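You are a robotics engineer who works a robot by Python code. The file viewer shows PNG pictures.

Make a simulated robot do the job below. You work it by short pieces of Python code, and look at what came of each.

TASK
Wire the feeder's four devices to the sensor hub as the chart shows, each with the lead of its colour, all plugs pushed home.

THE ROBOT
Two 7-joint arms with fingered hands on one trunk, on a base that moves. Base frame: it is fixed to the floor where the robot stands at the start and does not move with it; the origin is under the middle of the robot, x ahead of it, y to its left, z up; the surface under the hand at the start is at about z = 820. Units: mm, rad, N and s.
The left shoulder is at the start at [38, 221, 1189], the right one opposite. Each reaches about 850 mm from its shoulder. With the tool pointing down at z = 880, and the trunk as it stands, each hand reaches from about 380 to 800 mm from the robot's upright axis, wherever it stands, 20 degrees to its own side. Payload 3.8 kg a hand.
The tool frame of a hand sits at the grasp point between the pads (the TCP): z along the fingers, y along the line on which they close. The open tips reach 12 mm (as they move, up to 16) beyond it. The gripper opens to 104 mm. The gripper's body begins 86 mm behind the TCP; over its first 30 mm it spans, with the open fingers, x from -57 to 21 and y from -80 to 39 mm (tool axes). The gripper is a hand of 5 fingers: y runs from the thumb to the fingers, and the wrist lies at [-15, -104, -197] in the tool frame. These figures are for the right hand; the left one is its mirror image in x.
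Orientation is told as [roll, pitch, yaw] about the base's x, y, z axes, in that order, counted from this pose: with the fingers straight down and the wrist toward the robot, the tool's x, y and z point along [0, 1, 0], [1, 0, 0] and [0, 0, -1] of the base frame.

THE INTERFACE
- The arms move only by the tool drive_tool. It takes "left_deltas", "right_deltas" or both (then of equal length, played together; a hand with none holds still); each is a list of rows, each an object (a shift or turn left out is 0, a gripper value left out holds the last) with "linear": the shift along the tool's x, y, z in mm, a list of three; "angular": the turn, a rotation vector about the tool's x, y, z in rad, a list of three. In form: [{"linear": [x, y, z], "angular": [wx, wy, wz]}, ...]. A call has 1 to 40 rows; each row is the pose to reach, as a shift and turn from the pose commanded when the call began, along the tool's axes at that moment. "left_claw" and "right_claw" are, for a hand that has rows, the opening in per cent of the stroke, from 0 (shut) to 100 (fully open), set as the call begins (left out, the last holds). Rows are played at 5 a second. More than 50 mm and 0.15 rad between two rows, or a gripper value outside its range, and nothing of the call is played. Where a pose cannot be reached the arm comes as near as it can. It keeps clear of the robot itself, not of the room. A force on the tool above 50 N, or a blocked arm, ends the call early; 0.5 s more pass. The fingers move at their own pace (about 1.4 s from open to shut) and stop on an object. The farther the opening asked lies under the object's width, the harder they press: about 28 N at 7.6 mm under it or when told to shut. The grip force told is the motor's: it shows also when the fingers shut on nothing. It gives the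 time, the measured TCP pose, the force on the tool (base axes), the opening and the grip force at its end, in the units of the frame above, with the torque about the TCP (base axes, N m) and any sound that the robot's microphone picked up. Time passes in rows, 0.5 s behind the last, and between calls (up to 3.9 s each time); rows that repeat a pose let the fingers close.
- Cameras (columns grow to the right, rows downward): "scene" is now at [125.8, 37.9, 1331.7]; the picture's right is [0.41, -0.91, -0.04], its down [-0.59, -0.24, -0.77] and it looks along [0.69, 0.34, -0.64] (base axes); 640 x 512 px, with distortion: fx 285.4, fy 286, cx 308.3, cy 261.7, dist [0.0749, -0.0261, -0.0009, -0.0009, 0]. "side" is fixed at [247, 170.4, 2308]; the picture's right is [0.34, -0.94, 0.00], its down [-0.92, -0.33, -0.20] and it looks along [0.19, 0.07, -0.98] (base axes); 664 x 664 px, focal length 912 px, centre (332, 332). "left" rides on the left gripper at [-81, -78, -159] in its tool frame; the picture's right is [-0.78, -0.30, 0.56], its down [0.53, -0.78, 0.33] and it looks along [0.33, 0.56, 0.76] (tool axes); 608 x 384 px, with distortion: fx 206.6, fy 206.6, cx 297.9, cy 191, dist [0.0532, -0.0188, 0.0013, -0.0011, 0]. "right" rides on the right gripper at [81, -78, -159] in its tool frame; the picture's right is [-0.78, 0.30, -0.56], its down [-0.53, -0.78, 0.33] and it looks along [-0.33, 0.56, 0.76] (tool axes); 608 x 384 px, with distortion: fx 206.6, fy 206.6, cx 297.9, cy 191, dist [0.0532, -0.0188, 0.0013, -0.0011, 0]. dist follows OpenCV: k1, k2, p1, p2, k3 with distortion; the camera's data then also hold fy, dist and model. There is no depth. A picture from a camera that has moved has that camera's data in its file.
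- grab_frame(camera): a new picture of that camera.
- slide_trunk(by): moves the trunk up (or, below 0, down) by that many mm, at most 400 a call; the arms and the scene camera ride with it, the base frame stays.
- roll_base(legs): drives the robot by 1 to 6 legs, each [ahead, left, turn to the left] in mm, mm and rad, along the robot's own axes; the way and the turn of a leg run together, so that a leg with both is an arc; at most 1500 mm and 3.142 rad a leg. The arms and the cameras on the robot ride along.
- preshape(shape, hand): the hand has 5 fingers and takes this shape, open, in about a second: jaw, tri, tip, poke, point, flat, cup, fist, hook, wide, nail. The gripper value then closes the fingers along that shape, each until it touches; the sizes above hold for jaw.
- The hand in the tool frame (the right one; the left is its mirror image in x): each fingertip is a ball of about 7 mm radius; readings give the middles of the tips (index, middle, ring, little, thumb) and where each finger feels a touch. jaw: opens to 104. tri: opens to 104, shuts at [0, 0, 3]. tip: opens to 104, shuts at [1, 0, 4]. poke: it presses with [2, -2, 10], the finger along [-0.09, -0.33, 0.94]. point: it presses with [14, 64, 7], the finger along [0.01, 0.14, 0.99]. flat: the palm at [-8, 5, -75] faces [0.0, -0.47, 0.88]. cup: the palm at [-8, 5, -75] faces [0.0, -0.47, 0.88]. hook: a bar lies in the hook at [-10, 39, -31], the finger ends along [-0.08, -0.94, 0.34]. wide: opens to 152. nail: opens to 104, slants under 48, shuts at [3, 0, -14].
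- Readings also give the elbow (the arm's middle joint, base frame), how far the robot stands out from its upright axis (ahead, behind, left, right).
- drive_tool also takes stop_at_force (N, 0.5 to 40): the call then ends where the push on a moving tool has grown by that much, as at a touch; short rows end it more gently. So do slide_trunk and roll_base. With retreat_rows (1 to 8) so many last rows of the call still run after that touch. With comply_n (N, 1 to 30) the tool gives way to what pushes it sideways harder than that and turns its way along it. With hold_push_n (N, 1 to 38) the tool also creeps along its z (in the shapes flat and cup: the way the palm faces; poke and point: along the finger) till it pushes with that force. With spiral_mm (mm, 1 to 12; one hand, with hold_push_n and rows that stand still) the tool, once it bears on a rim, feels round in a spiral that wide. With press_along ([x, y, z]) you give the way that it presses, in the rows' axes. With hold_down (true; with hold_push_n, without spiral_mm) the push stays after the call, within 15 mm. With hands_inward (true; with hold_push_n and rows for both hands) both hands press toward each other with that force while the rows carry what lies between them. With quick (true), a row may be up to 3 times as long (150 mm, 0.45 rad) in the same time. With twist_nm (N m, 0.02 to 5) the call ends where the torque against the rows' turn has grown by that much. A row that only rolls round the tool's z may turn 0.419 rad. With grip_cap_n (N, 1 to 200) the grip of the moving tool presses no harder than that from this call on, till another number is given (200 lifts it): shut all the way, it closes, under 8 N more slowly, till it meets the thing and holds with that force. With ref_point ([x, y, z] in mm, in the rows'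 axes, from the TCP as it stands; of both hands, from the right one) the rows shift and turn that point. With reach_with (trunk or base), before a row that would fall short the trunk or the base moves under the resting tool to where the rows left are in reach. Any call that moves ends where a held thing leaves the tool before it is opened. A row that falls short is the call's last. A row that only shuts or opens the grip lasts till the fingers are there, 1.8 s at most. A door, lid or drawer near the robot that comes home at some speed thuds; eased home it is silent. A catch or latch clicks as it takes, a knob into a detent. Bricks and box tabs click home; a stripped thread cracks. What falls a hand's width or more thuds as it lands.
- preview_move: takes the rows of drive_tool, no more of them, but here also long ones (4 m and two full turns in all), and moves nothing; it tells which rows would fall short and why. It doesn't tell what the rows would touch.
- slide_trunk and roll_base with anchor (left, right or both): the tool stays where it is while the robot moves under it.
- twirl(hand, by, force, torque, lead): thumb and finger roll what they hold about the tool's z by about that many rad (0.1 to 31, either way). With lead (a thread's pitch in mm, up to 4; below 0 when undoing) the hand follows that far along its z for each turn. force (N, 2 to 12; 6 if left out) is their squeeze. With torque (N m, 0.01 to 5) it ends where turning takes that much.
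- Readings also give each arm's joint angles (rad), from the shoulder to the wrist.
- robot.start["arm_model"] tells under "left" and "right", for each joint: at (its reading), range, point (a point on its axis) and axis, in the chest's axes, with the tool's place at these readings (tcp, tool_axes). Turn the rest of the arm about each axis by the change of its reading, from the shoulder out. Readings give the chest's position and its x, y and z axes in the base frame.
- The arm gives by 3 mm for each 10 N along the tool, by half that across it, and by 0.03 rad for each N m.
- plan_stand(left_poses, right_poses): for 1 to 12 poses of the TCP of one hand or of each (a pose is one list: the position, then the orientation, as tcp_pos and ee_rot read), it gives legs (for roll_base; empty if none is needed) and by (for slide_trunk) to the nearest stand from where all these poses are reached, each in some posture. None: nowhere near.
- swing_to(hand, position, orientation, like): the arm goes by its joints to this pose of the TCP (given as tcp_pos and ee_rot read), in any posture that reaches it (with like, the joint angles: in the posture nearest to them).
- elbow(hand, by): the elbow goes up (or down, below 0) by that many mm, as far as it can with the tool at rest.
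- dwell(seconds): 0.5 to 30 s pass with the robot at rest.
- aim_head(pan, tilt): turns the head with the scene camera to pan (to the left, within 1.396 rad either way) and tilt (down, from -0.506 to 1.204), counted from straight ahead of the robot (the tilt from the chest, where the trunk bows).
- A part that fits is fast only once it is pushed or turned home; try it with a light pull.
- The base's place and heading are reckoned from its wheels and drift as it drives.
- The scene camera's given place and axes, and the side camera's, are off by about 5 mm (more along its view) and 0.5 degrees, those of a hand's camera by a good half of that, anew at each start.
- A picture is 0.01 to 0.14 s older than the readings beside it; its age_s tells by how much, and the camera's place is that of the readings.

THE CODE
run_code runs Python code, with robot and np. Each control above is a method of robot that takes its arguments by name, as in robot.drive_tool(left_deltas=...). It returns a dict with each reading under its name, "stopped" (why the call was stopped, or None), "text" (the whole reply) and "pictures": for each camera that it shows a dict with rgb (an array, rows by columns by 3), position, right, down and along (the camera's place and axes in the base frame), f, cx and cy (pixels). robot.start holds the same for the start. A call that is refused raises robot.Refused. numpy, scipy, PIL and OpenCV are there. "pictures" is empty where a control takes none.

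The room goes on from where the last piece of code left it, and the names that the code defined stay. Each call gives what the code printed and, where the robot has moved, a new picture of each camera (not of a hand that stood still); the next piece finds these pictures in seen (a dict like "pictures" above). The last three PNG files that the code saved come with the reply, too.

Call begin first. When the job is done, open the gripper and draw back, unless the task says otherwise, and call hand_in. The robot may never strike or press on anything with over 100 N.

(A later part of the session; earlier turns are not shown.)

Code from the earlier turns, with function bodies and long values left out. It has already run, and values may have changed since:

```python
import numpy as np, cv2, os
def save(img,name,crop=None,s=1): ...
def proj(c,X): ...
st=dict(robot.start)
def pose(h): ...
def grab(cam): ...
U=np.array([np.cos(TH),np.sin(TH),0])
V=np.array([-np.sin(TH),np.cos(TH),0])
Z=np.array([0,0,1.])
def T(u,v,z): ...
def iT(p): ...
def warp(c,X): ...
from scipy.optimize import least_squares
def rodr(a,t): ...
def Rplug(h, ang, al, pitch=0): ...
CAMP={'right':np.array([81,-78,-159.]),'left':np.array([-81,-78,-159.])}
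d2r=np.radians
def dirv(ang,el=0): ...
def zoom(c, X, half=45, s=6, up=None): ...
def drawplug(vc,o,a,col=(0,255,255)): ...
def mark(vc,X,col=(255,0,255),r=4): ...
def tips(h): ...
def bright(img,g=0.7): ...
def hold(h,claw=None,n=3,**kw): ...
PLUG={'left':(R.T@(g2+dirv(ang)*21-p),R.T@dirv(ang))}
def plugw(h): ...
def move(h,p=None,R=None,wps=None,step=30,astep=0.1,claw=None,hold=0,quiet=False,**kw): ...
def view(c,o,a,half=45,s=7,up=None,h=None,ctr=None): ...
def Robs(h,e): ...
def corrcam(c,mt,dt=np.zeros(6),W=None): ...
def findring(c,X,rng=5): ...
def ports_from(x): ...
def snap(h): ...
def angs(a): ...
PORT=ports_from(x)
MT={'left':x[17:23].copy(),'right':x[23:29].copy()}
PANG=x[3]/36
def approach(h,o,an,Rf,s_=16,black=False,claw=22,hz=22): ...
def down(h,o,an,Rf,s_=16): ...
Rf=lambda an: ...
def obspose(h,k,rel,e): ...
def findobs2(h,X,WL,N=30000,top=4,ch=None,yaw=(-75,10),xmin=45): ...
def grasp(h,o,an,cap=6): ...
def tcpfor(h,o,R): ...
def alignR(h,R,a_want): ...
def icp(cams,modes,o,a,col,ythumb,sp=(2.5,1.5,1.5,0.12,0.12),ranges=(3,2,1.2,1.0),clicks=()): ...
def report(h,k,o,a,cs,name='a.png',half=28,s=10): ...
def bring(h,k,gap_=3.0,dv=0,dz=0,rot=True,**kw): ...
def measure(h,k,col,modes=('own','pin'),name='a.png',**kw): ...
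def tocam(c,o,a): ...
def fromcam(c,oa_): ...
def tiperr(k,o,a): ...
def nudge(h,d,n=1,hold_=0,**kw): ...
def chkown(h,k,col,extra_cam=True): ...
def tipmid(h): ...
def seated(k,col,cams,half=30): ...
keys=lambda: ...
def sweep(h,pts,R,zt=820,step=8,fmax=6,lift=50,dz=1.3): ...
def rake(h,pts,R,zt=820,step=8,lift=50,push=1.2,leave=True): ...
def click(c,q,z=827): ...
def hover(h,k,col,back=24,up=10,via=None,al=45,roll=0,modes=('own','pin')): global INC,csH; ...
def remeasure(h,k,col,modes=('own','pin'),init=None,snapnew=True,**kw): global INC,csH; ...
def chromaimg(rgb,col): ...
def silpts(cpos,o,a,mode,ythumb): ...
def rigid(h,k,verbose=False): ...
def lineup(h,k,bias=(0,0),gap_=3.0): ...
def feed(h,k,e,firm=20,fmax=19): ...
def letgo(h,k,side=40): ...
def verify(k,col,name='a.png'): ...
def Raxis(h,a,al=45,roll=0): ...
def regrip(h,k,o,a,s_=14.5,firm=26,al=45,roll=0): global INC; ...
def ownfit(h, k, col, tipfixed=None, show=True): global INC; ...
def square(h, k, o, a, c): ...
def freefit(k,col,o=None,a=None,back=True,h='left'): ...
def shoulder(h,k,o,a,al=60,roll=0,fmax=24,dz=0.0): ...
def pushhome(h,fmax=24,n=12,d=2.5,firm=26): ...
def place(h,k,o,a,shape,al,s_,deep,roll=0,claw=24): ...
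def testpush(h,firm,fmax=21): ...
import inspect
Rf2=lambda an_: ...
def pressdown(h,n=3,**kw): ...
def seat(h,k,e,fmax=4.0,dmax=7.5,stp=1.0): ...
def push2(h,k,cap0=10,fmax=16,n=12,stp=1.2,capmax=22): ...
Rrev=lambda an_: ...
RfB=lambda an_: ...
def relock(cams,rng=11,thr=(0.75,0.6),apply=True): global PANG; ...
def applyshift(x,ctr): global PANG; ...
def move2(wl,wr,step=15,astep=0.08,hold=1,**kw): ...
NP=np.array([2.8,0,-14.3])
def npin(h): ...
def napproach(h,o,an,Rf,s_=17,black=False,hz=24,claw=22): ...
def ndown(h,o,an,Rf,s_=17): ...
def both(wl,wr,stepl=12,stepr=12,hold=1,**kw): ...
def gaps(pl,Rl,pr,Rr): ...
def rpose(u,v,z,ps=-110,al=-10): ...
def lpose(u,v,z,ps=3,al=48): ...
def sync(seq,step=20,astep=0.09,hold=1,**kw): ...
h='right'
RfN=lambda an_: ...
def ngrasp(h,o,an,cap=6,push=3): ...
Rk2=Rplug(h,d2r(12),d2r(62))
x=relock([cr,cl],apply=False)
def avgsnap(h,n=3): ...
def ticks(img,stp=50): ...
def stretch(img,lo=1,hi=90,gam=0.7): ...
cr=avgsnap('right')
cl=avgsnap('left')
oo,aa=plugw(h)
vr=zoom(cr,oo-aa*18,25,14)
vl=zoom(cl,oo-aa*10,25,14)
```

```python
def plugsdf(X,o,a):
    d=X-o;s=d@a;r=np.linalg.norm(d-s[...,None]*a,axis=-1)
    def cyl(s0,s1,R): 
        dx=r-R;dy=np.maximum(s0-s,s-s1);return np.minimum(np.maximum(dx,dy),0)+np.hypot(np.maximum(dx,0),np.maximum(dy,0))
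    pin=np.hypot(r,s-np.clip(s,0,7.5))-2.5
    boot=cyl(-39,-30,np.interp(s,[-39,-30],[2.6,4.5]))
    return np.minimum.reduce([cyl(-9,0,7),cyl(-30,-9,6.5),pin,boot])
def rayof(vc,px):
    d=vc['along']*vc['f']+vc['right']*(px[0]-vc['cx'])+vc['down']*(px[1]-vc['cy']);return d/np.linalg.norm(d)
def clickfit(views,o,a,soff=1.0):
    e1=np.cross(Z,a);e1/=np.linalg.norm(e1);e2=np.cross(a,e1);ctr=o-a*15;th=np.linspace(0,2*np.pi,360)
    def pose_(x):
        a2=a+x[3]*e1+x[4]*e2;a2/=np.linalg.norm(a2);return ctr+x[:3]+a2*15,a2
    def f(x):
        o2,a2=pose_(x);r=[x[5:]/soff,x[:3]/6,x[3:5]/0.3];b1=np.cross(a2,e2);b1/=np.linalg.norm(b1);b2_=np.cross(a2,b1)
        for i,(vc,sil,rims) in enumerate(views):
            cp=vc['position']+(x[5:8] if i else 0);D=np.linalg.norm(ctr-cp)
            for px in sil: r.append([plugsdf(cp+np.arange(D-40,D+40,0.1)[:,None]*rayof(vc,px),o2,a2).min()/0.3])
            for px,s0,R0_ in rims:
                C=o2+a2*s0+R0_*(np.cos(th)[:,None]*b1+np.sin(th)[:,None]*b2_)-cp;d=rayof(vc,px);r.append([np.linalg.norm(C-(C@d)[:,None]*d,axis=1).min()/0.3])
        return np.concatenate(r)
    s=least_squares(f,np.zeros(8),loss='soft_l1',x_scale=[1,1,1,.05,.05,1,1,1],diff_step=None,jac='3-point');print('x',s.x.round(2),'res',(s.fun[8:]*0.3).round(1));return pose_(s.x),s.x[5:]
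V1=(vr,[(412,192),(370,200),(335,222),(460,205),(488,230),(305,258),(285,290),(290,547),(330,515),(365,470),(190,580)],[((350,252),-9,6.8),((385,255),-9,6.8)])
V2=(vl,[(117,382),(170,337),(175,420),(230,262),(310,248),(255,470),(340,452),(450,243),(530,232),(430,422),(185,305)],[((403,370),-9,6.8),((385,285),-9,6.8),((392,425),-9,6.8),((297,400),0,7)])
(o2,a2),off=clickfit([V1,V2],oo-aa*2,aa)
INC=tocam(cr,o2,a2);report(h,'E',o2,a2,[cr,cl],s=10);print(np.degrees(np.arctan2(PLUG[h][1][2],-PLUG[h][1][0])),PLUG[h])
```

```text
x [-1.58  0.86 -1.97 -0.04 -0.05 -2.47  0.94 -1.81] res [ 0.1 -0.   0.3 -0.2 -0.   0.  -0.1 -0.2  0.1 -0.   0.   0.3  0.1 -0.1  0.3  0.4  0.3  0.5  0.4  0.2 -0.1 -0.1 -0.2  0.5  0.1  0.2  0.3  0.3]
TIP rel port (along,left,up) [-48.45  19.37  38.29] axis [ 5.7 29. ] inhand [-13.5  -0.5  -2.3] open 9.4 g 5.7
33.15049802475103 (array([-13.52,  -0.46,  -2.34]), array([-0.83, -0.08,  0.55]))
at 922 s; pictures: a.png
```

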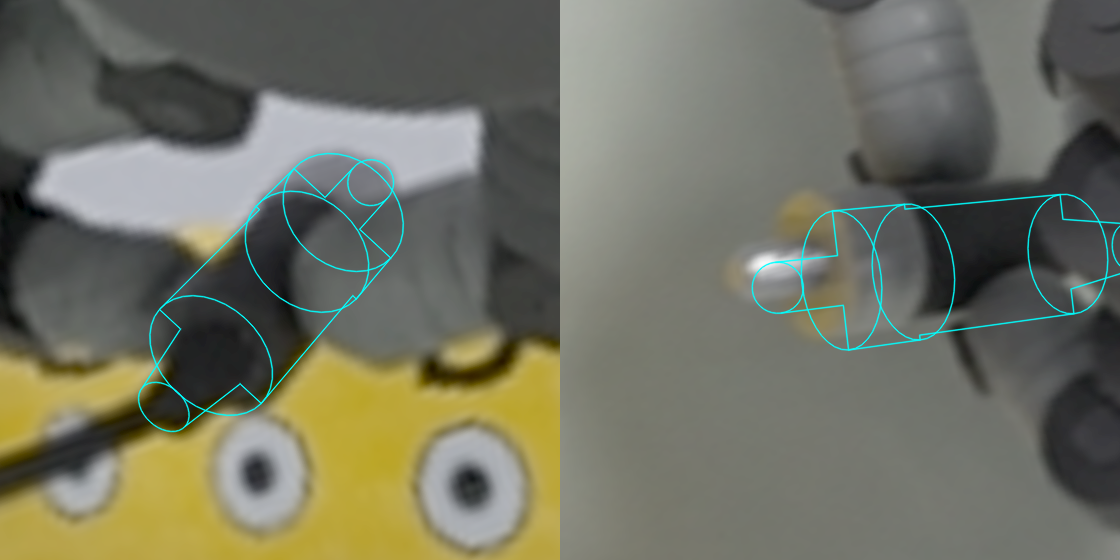

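```python
w_=o2-a2*15-cr['position'];w_/=np.linalg.norm(w_);o3=o2-w_*1.3
INC=tocam(cr,o3,a2);p,R=pose(h);PLUG[h]=(R.T@(o3-p),R.T@a2)
Rk=alignR(h,rodr(dirv(PANG),d2r(-8))@Rplug(h,PANG,d2r(33)),dirv(PANG))
move(h,wps=[(tcpfor(h,PORT['E']-U*40+Z*5,Rk),Rk),(tcpfor(h,PORT['E']-dirv(PANG)*19,Rk),Rk)],step=8,astep=0.08,hold=1,stop_at_force=3)
cr=snap('right');cl=snap('left');cs=grab('scene')
print({k:findring(cr,PORT[k],4) for k in ('C','D','E','F','valve')},proj(cr,PORT['F']))
save(np.hstack([view(cr,*fromcam(cr,INC),half=50,s=6,ctr=PORT['E']-V*15)['rgb'],bright(zoom(cl,PORT['E']+Z*30,50,6)['rgb'],0.7)]),'a.png')
```

```text
R t924 p [500.8  37.4 856.3] F [ 0.8 -0.5 -0.5] open 8.9 g 5.2 elb [ 166. -268. 1018.] q [ 1.47  0.13 -1.18  0.99  1.27 -0.97 -1.14]
{'C': (array([344.33, 188.09]), np.float64(0.19685662779553192)), 'D': (array([327.61, 217.61]), np.float64(0.16865744113968706)), 'E': (array([312.21, 246.68]), np.float64(0.6572234561594827)), 'F': (array([296.36, 283.03]), np.float64(0.39603947103074233)), 'valve': (None, 0)} [297.79 282.14]
at 926 s; pictures: scene, right, side, a.png
```

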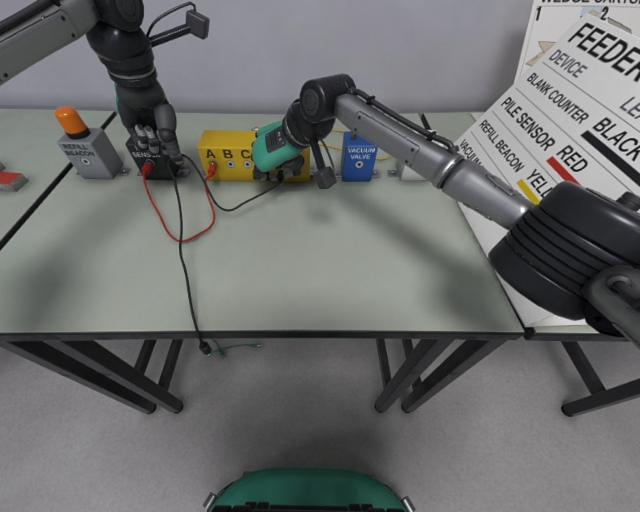

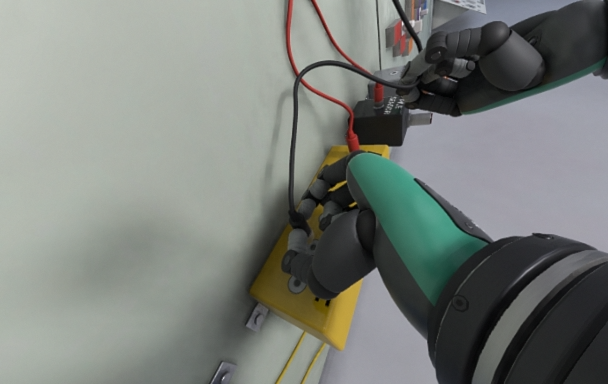

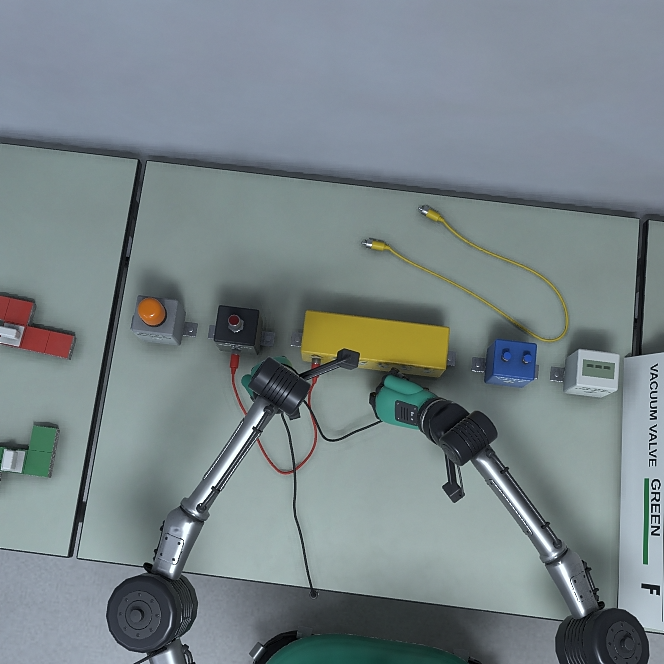

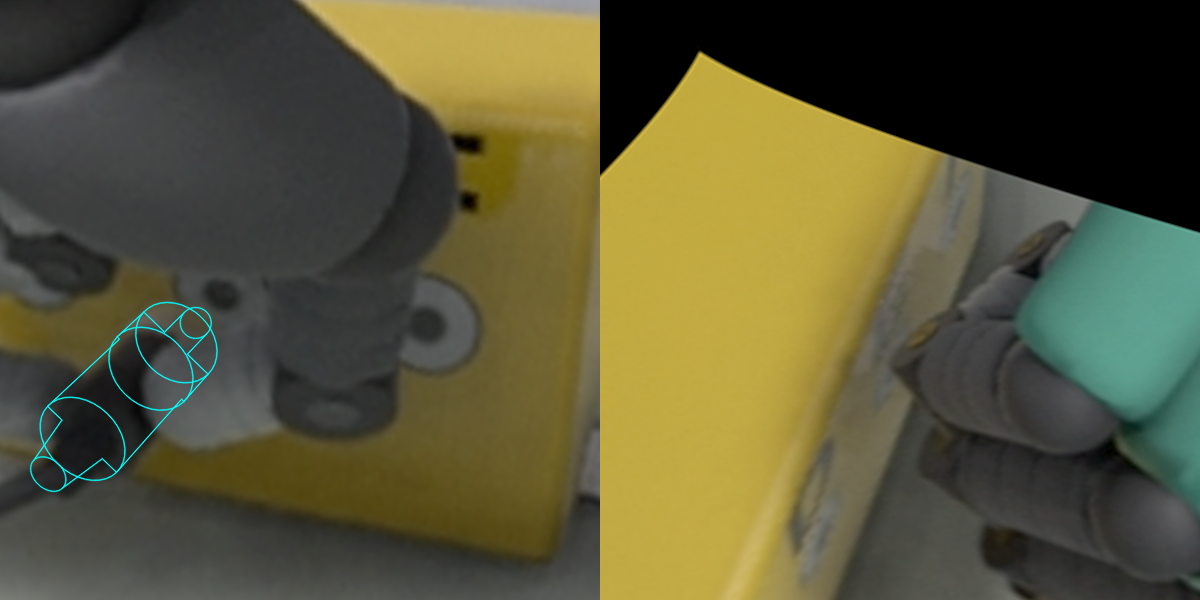

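```python
def finddot(c,X,rng=4.0):
    s=6;a=np.arange(-9*s,9*s+1)/s;vv,zz=np.meshgrid(a,a);n_=np.cross(Z,dirv(PANG))
    I=warp(c,X+vv[...,None]*n_+zz[...,None]*Z).astype(np.float32).min(2)
    k=np.arange(-5*s,5*s+1)/s;rr=np.hypot(*np.meshgrid(k,k));K=(rr<2.0)/(rr<2.0).sum()-((rr>3.4)&(rr<4.6))/((rr>3.4)&(rr<4.6)).sum()
    S=-cv2.filter2D(I,-1,K.astype(np.float32));S[np.hypot(vv,zz)>rng]=-99
    j=np.unravel_index(S.argmax(),S.shape);return proj(c,X+vv[j]*n_+zz[j]*Z),S[j]/max(I.mean(),1)
def dotlock(c,ks,thr=0.12,verbose=True,st_=1.2):
    d={k:finddot(c,PORT[k]) for k in ks};sc={k:round(float(v[1]),2) for k,v in d.items()};d={k:v for k,v in d.items() if v[1]>thr}
    if not d: print('no dots',sc);return c
    def f(dt):
        cc_=corrcam(c,np.zeros(6),dt)
        return np.r_[(np.atleast_2d(proj(cc_,[PORT[k] for k in d]))-np.array([d[k][0] for k in d])).ravel()/0.25,dt[:3]/st_,dt[3:]/0.002]
    s=least_squares(f,np.zeros(6),x_scale=[1,1,1,.003,.003,.003])
    if verbose:print(c['h'],'dots',sc,iT(s.x[:3]).round(1),'res %.2f'%(np.abs(s.fun[:-6]).max()*0.25))
    return corrcam(c,np.zeros(6),s.x)
def ownview(c,k,half=28,s=12,overlay=True):
    o_,a_=fromcam(c,INC);vc=zoom(c,o_-a_*12,half,s);vc['rgb']=stretch(vc['rgb'],0.5,99,0.6);raw=vc['rgb'].copy()
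    drawplug(vc,o_,a_);mark(vc,PORT[k]);print('tip',*[x_.round(2) for x_ in tiperr(k,o_,a_)]);return vc,raw
cr=dotlock(avgsnap('right'),'EF')
vc,raw=ownview(cr,'E');save(np.hstack([ticks(raw),vc['rgb']]),'a.png')
```

```text
right dots {'E': 0.58, 'F': 0.63} [1.2 1.2 0.5] res 0.42
tip [-8.64 -0.08 -0.4 ] [-0.11 -0.27]
at 929 s; pictures: a.png
```

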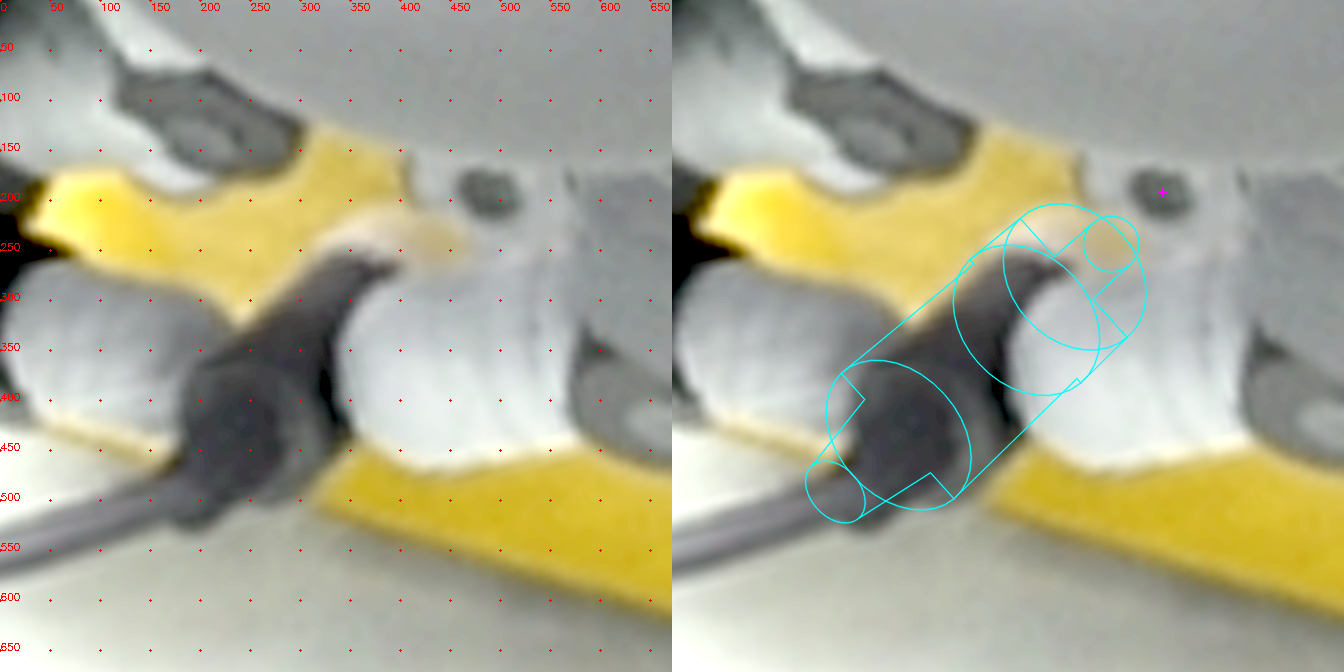

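```python
def ownfit2(c,vc,sil,rims,h,sdepth=0.8):
    global INC
    o,a=fromcam(c,INC);e1=np.cross(Z,a);e1/=np.linalg.norm(e1);e2=np.cross(a,e1);ctr=o-a*19;th=np.linspace(0,2*np.pi,360);cp=vc['position'];D=np.linalg.norm(ctr-cp);w=(ctr-cp)/D
    def pose_(x):
        a2=a+x[3]*e1+x[4]*e2;a2/=np.linalg.norm(a2);return ctr+x[:3]+a2*19,a2
    def f(x):
        o2,a2=pose_(x);r=[[x[:3]@w/sdepth],x[:3]/4,x[3:5]/0.3];b1=np.cross(a2,e2);b1/=np.linalg.norm(b1);b2_=np.cross(a2,b1)
        for px in sil: r.append([plugsdf(cp+np.arange(D-40,D+40,0.1)[:,None]*rayof(vc,px),o2,a2).min()/0.3])
        for px,s0,R0_ in rims:
            C=o2+a2*s0+R0_*(np.cos(th)[:,None]*b1+np.sin(th)[:,None]*b2_)-cp;d=rayof(vc,px);r.append([np.linalg.norm(C-(C@d)[:,None]*d,axis=1).min()/0.3])
        return np.concatenate(r)
    s=least_squares(f,np.zeros(5),loss='soft_l1',x_scale=[1,1,1,.05,.05],jac='3-point');print('x',iT(s.x[:3]).round(2),np.degrees(s.x[3:]).round(1),'res',(s.fun[6:]*0.3).round(1))
    o2,a2=pose_(s.x);INC=tocam(c,o2,a2);p,R=c['tp'],c['tR'];dp=c['position']-R@(CAMP[h]+MT[h][:3])-p
    PLUG[h]=(R.T@(o2-dp-p),R.T@a2);return o2,a2
o2,a2=ownfit2(cr,vc,[(385,210),(345,222),(440,215),(468,245),(315,248),(270,293),(240,325),(275,505),(315,475),(345,445),(195,528)],[((183,405),-30,6.5),((200,372),-30,6.5),((245,365),-30,6.5),((327,430),-30,6.5),((350,250),-9,6.8),((385,262),-9,6.8)],h)
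vc1,raw=ownview(cr,'E')
def rigid2(h,k,ks,verbose=False):
    c=dotlock(snap(h),ks,verbose=verbose);return tiperr(k,*fromcam(c,INC))
bring(h,'E',4.0)
e,ax=rigid2(h,'E','EF',True);print(e,ax)
cr=dotlock(avgsnap('right',2),'EF');vc2,raw=ownview(cr,'E')
save(np.hstack([vc1['rgb'],vc2['rgb']]),'a.png')
```

```text
x [ 0.34 -1.09  0.07] [ 3.5 -0.5] res [-0.4 -0.1  0.   0.4  0.1  0.4  0.2 -0.3 -0.7 -0.5  0.2  0.7  0.3  0.1  0.6  0.2  0.3]
tip [-8.37  0.43 -0.56] [ 3.38 -0.76]
right dots {'E': 0.69, 'F': 0.67} [-0.1  0.9 -1.3] res 0.45
[-3.65  0.9  -0.41] [ 0.35 -0.08]
right dots {'E': 0.72, 'F': 0.66} [-0.1  0.9 -1.3] res 0.45
tip [-3.79  0.92 -0.59] [ 0.38 -0.07]
at 933 s; pictures: scene, right, side, a.png
```

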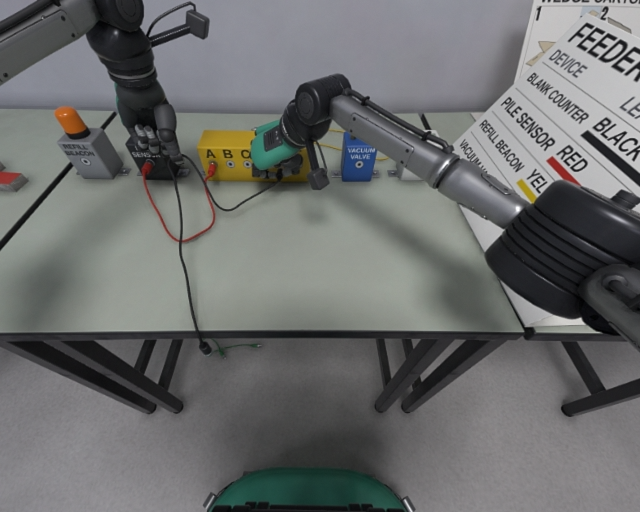

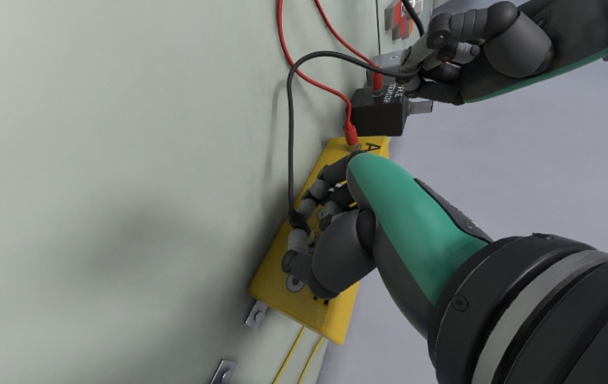

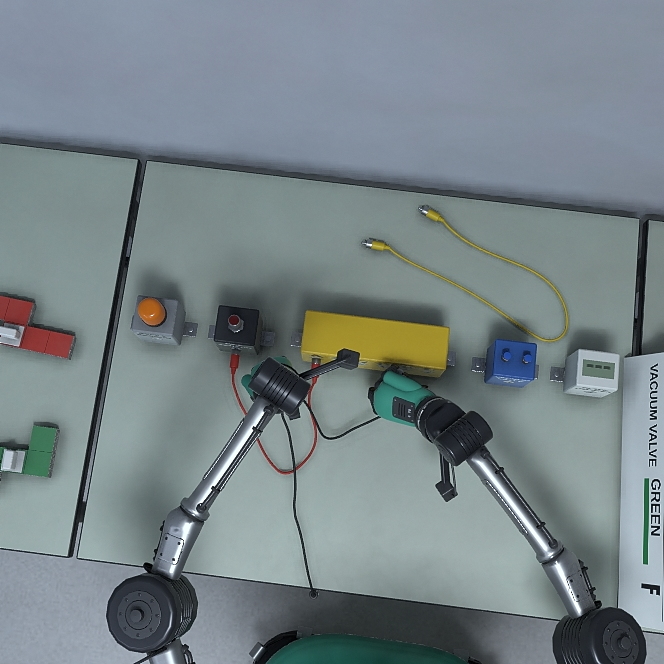

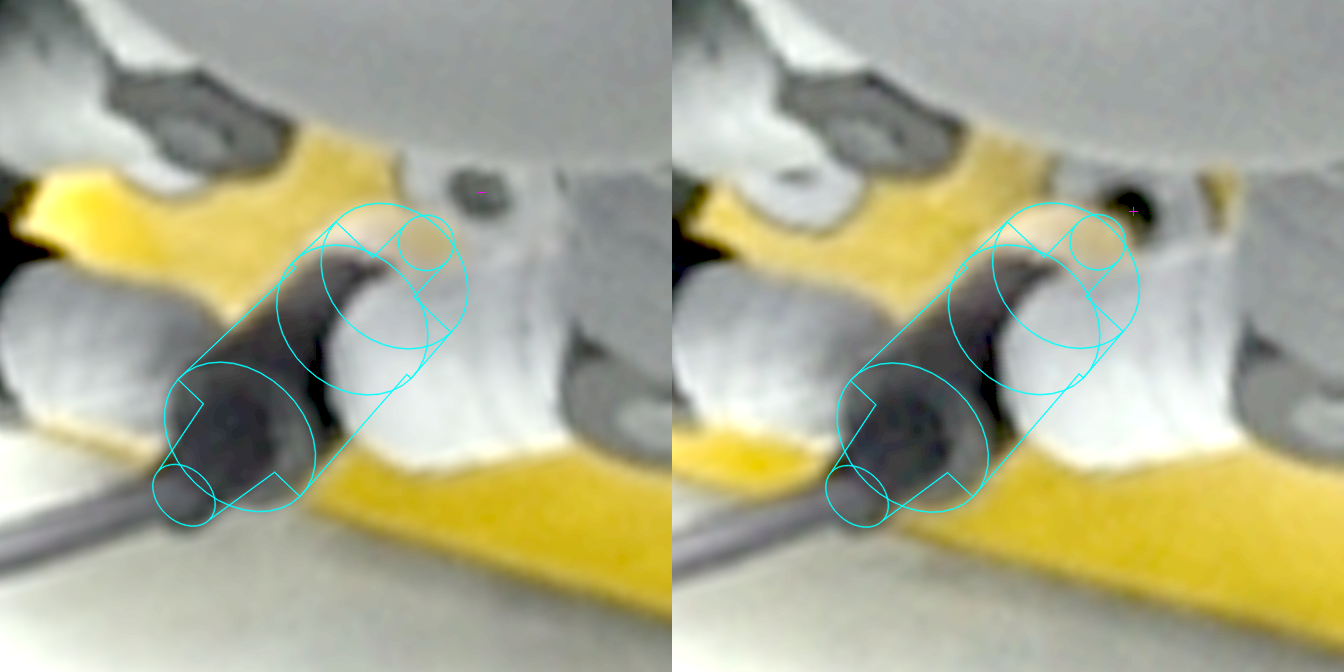

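```python
def feed3(h,k,meas,fmax=4.5,n=14,stp=1.1,cap=None,capmax=22,bias=(0,0),gain=0.7):
    e,ax=meas();F=iT(st[h+'_wrist_force']);first=F[0]>-1.5;ok=False;prev=F[0]
    for i in range(n):
        kw={}
        if cap is not None:
            want=min(capmax,max(cap,round(-F[0]*1.35+5)))
            if want>=cap+2: cap=want;kw={h+'_claw':0,'grip_cap_n':cap}
        lat=np.clip(-gain*(e[1:]+bias),-0.9,0.9)
        adv=stp if (e[0]<-2.5 or np.hypot(*(e[1:]+bias))<1.0 or not first) else 0
        if not first and np.hypot(*(e[1:]+bias))>1.6: adv*=0.4
        r,F=nudge(h,(adv,*lat),1,2,**kw);e,ax=meas();print('     e',e.round(2),ax.round(1))
        if 'snap' in r['text'] or 'click' in r['text']: ok=True;break
        if first and F[0]<-1.4:
            first=False
            if e[0]<0.0: print('ON THE FACE?');break
        if F[0]<-fmax or r['stopped'] or np.hypot(F[1],F[2])>3.5 or F[0]>prev+2: break
        prev=F[0]
    print('feed3 snap',ok,'cap',cap);return ok,F
measE=lambda:rigid2('right','E','F')
ok,F=feed3(h,'E',measE,fmax=4.0)
cr=dotlock(avgsnap('right',2),'F');vc2,raw=ownview(cr,'E');cl=snap('left')
save(np.hstack([vc2['rgb'],bright(zoom(cl,PORT['E']+Z*30,48,7)['rgb'],0.7)]),'a.png')
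```

```text
t936 p [509.   38.6 855.1] F [ 0.1 -0.2 -0.3] open 8.8 g 5.2 [[3.7, 4.1, -13.1], None, None, None, [3.5, -7.0, -12.8]]
     e [-3.7   0.42  0.14] [ 0.4 -0.1]
  t938 p [509.9  39.5 854.9] F [ 0.2 -0.1 -0.1] open 8.8 g 5.1 [[4.0, 4.6, -13.0], None, None, None, [3.2, -8.0, -13.5]]
     e [-2.1   0.77 -0.58] [ 0.4 -0. ]
  t939 p [510.   37.  854.9] F [-0.1  0.  -0.3] open 8.9 g 4.8 [[3.3, 5.3, -11.9], None, None, None, [1.7, -8.0, -12.8]]
     e [-0.94 -0.19  0.37] [ 0.4 -0.1]
  t940 p [511.9  38.  855.1] F [ 0.3  0.5 -0.1] open 8.9 g 4.9 [[2.3, 4.3, -11.0], None, None, None, [3.3, -8.2, -13.6]]
     e [ 0.7   0.57 -0.35] [ 0.4 -0.2]
  t942 p [512.4  37.6 855.8] F [-1.7  1.  -0.7] open 8.8 g 11.4 [[0.8, 4.4, -9.7], None, None, None, [2.4, -7.8, -11.9]]
     e [1.46 0.13 0.22] [0.4 0. ]
  t944 p [513.7  37.4 855.2] F [-2.   0.7 -0.6] open 8.9 g 4.9 [[2.3, 4.7, -11.6], None, None, None, [3.5, -7.8, -13.6]]
     e [ 2.24  0.11 -0.37] [ 0.5 -0. ]
  t946 p [513.2  37.7 854.1] F [-2.1  0.4 -0.8] open 8.7 g 6.3 [[2.6, 5.9, -10.9], None, None, None, [1.9, -8.1, -10.8]]
     e [2.6  0.36 0.34] [0.5 0. ]
  t947 p [513.7  38.1 853.6] F [-3.7  0.9 -1.1] open 8.7 g 11.0 [[1.5, 5.1, -9.3], None, None, None, [2.3, -7.7, -11.4]]
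     e [ 2.88 -0.    0.48] [ 0.4 -0.1]
  t949 p [514.5  36.2 855.3] F [-4.3  0.6 -0.6] open 8.7 g 11.1 [[1.5, 4.8, -11.0], None, None, None, [2.3, -7.4, -11.8]]
     e [ 4.37  0.18 -0.48] [ 0.5 -0.1]
feed3 snap False cap None
right dots {'F': 0.55} [-0.3  1.6  0.1] res 0.05
tip [ 4.37  0.17 -0.47] [ 0.49 -0.05]
at 951 s; pictures: scene, right, side, a.png
```

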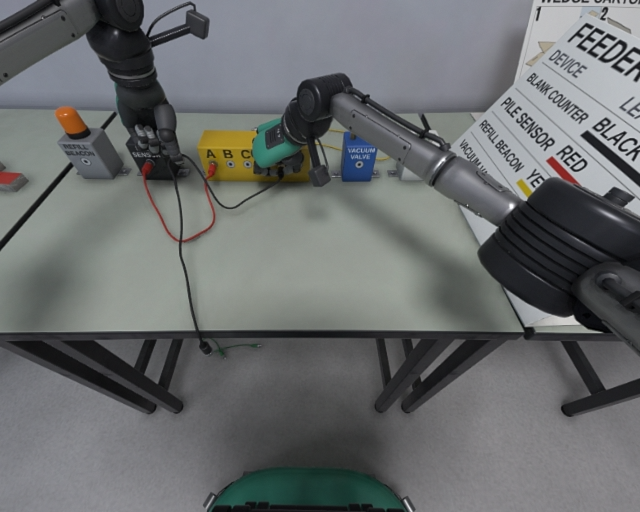

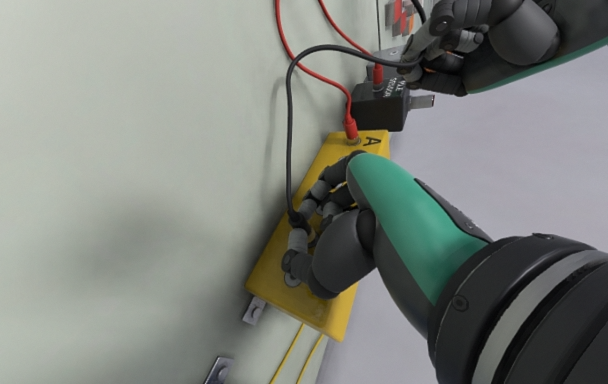

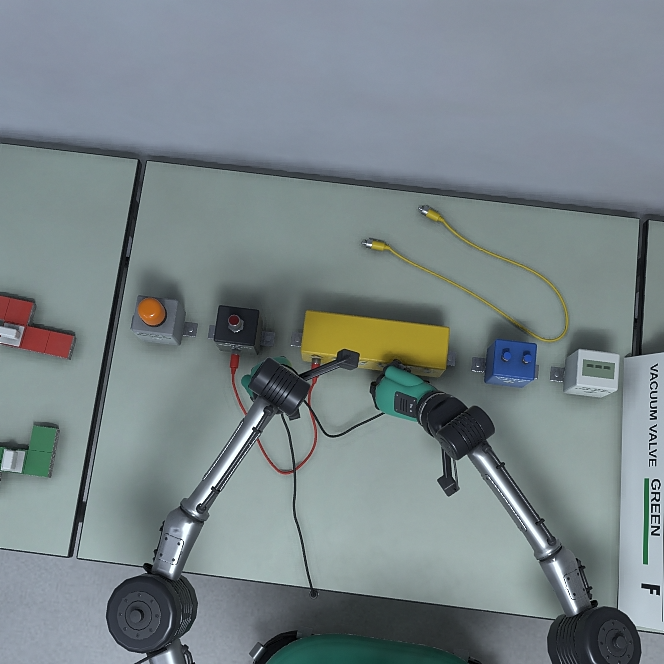

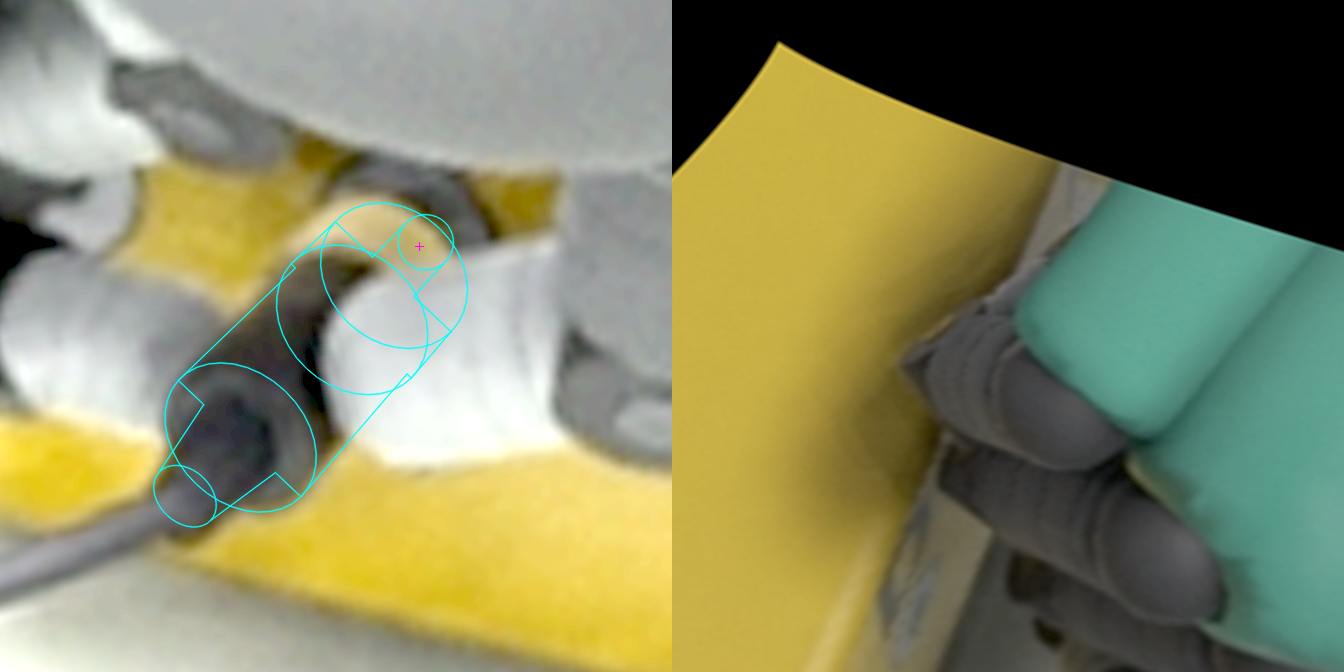

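```python
ok,F=feed3(h,'E',measE,fmax=19,n=12,stp=1.5,cap=11,bias=(0.5,0))
cr=dotlock(avgsnap('right',2),'F');vc2,raw=ownview(cr,'E');cl=snap('left');drawplug(vc2,PORT['E'],dirv(PANG),(255,0,0)) if 'col' in inspect.signature(drawplug).parameters else None
save(np.hstack([vc2['rgb'],bright(zoom(cl,PORT['E']+Z*30,48,7)['rgb'],0.7)]),'a.png')
```

```text
t954 p [515.9  37.3 855.5] F [-5.4  0.3 -0.9] open 9.3 g 11.1 [[0.9, 5.4, -11.7], None, None, None, [2.2, -8.3, -11.9]]
     e [ 4.95  0.26 -0.14] [ 0.4 -0.2]
  t955 p [518.   37.4 855.2] F [-7.1 -0.3 -1.8] open 9.4 g 11.0 [[1.1, 4.9, -11.6], None, None, None, [1.1, -7.8, -12.3]]
     e [5.59 0.38 0.17] [ 0.5 -0.1]
  t957 p [518.4  37.6 854.9] F [-8.5  0.5 -1.1] open 9.3 g 15.0 [[1.4, 4.7, -10.8], None, None, None, [2.5, -7.6, -11.5]]
     e [ 7.15  0.26 -0.59] [ 0.4 -0.1]
  t958 p [519.9  34.9 856.1] F [-8.7 -2.1 -0.8] open 8.0 g 16.9 [[7.3, 5.0, -12.5], None, [-32.4, 9.6, -39.0], None, [3.5, -7.7, -12.3]]
     e [ 9.47 -2.57  2.12] [0.4 0.2]
  t960 p [520.2  40.2 855.5] F [-10.3  -0.9  -0.4] open 7.3 g 17.0 [[1.1, 5.3, -10.1], None, [-33.3, 8.3, -39.5], None, [4.3, -8.3, -11.6]]
     e [ 8.09  1.28 -0.19] [0.5 0.1]
  t961 p [520.1  39.9 855.6] F [-10.5   3.2  -2.7] open 7.8 g 19.1 [[0.3, 4.5, -9.8], None, [-32.7, 8.7, -39.5], None, [3.2, -7.9, -11.6]]
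     e [ 8.51  1.23 -0.27] [0.6 0.1]
feed3 snap False cap 19
right dots {'F': 0.65} [-0.3 -0.2 -0.6] res 0.02
tip [ 8.44  1.22 -0.31] [0.6  0.05]
at 963 s; pictures: scene, right, side, a.png
```

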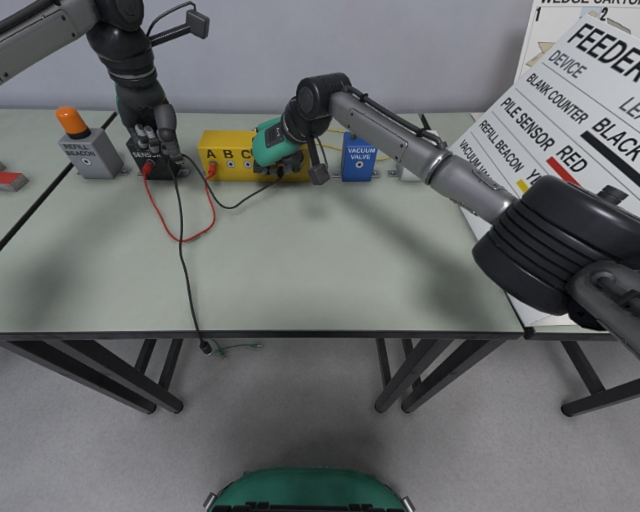

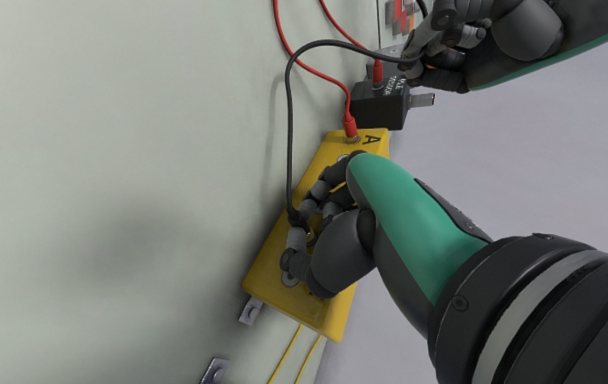

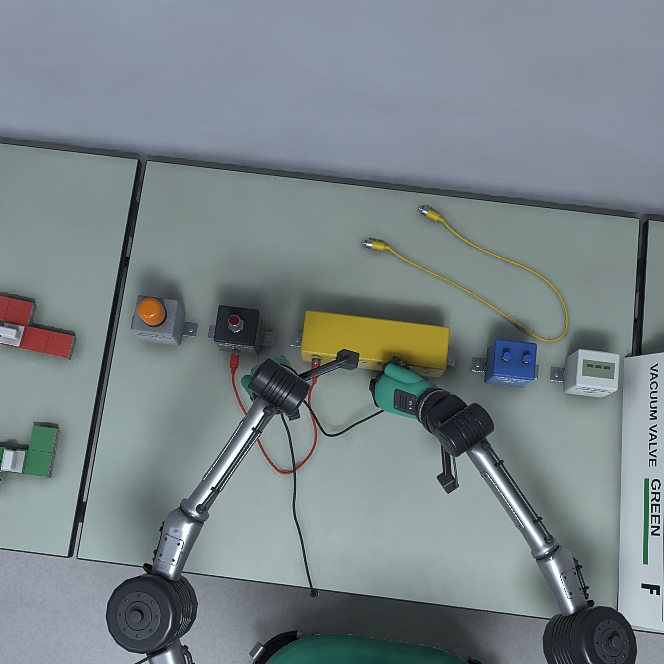

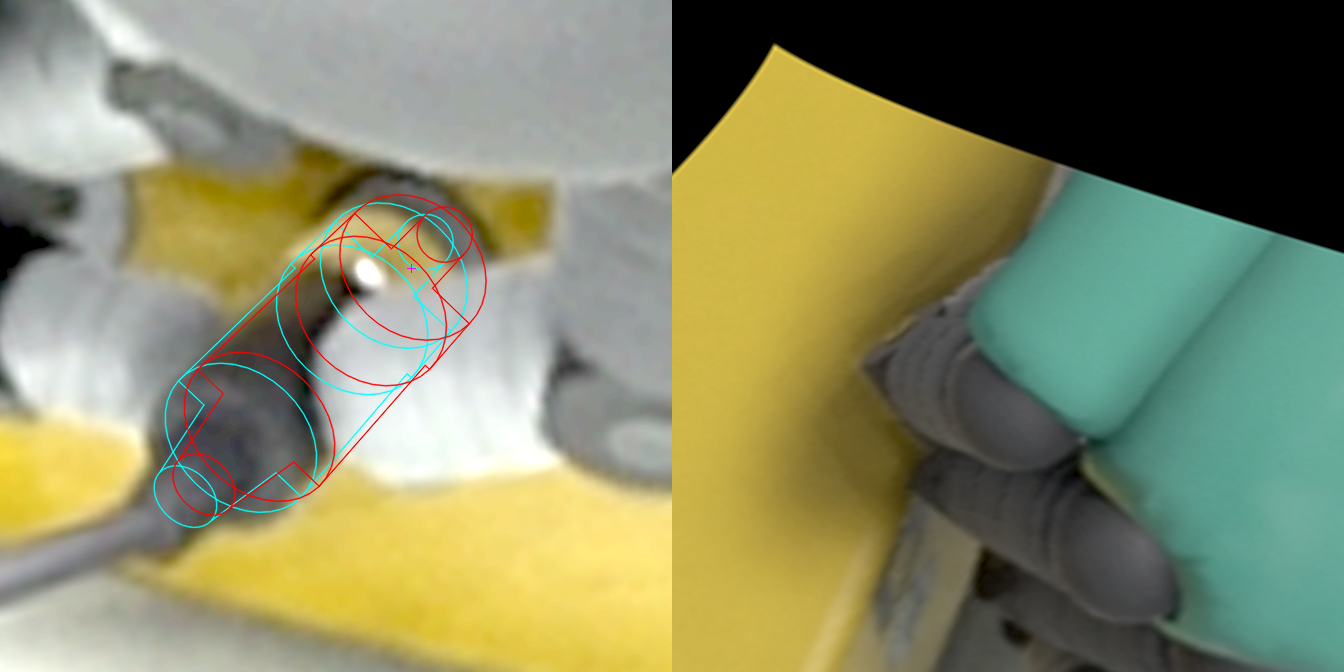

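```python
r,F=nudge(h,(-2.5,-1.6,0.6),2,2);r,F=nudge(h,(F[0]*0.4,np.clip(F[1]*0.3,-1,1),np.clip(F[2]*0.3,-1,1)),2,2);print(measE())
hold(h,24,3)
oE=PORT['E']-dirv(PANG)*5;g=oE-dirv(PANG)*18.5
Rk=rodr(dirv(PANG),d2r(-5))@Rplug(h,PANG,d2r(52))
cr=dotlock(snap(h),'F');p,R=pose(h);dp=cr['position']-R@(CAMP[h]+MT[h][:3])-p
c0=cr
move(h,g-Z*0.8-Rk@(NP+[0,-1.2,0])-dp,Rk,step=3,astep=0.06,hold=1,stop_at_force=2.5)
cr=dotlock(avgsnap(h,2),'DF');cl=snap('left')
def sview(c,k,d=5,half=30,s=10,h=None):
    vc=zoom(c,PORT[k]-dirv(PANG)*18,half,s);vc['rgb']=stretch(vc['rgb'],0.5,99,0.6);drawplug(vc,PORT[k]-dirv(PANG)*d,dirv(PANG));return vc
save(np.hstack([sview(c_,'E',s=8)['rgb'] for c_ in (c0,cr,cl)]),'a.png')
```

```text
t966 p [519.   36.4 854.6] F [-6.7  3.3 -2. ] open 7.7 g 19.2 [[0.7, 4.6, -9.0], None, [-33.1, 7.4, -39.2], None, [1.8, -8.0, -12.1]]
  t968 p [518.4  37.2 855.4] F [-2.   1.5 -1.3] open 7.8 g 19.1 [[-0.1, 4.8, -9.1], None, [-36.1, 17.8, -31.8], None, [1.0, -7.8, -11.6]]
(array([ 6.84, -1.55,  0.42]), array([0.14, 0.01]))
no dots {'F': 0.01}
R t972 p [518.8  38.8 857.7] F [-0.5  0.  -0.3] open 25.6 g 0.1 elb [ 154. -300.  994.] q [ 1.39  0.26 -1.26  1.24  0.9  -0.66 -0.89]
right dots {'D': 0.73, 'F': 0.5} [ 4.9  4.5 -1.3] res 0.88
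at 974 s; pictures: scene, right, side, a.png
```

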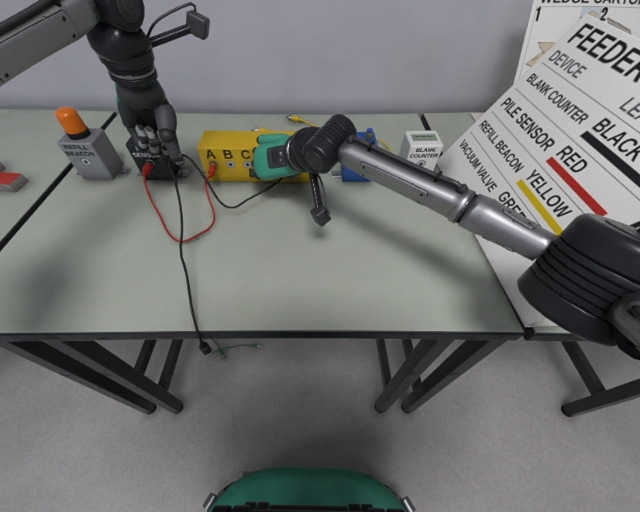

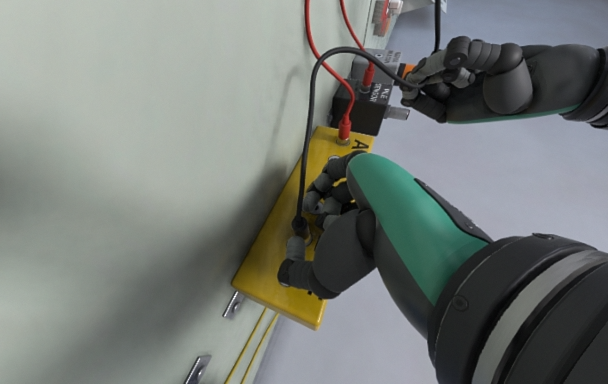

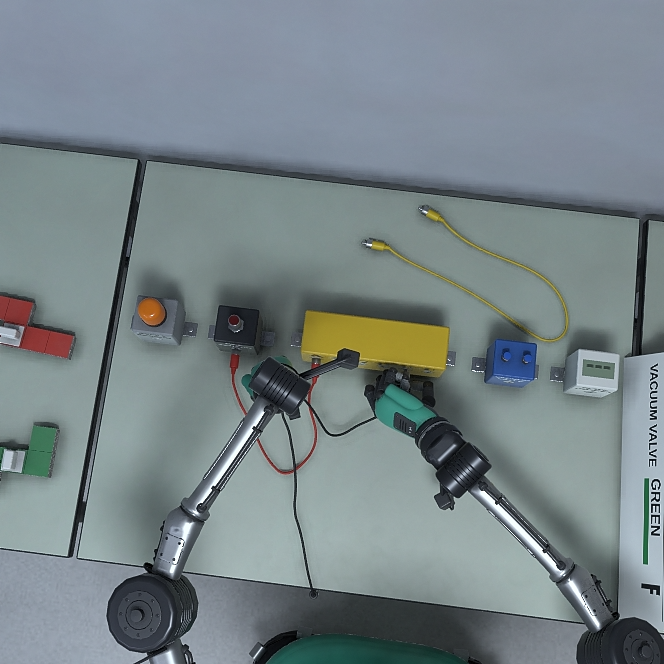

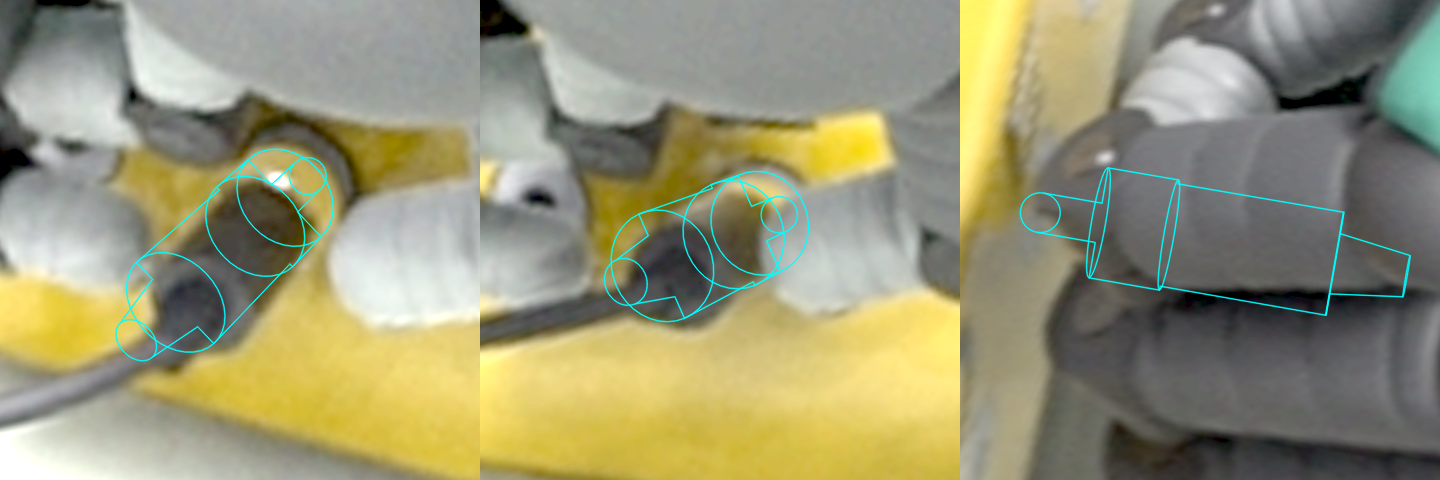

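```python
r,F=nudge(h,(0,0,-0.5),1,4,right_claw=0,grip_cap_n=8)
print([iT(t).round(1) for t in tips(h)[[0,4]]],iT(PORT['E']))
c=avgsnap(h,2);print({k:finddot(c,PORT[k]) for k in 'CDF'})
cr=dotlock(c,'DF',thr=0.4);cl=snap('left')
vc=zoom(cr,PORT['E']-dirv(PANG)*18,50,9);vc['rgb']=stretch(vc['rgb'],0.5,99,0.6);drawplug(vc,PORT['E']-dirv(PANG)*5,dirv(PANG));mark(vc,[PORT[k] for k in 'DF'])
save(vc['rgb'],'a.png')
```

```text
t978 p [518.3  40.2 857. ] F [-0.9 -0.6  0.3] open 8.3 g 8.3 [[1.2, 5.7, -9.7], None, None, None, [1.3, -9.0, -12.0]]
[array([505.2,  50.7, 860.9]), array([504.9,  27.3, 865.1])] [527.51  38.82 865.49]
{'C': (array([323.67, 179.85]), np.float32(0.41281575)), 'D': (array([316.4 , 207.83]), np.float32(1.0189326)), 'F': (array([287.2 , 276.41]), np.float32(0.97677547))}
right dots {'D': 1.02, 'F': 0.98} [ 1.   1.5 -0.3] res 0.51
at 980 s; pictures: scene, right, side, a.png
```

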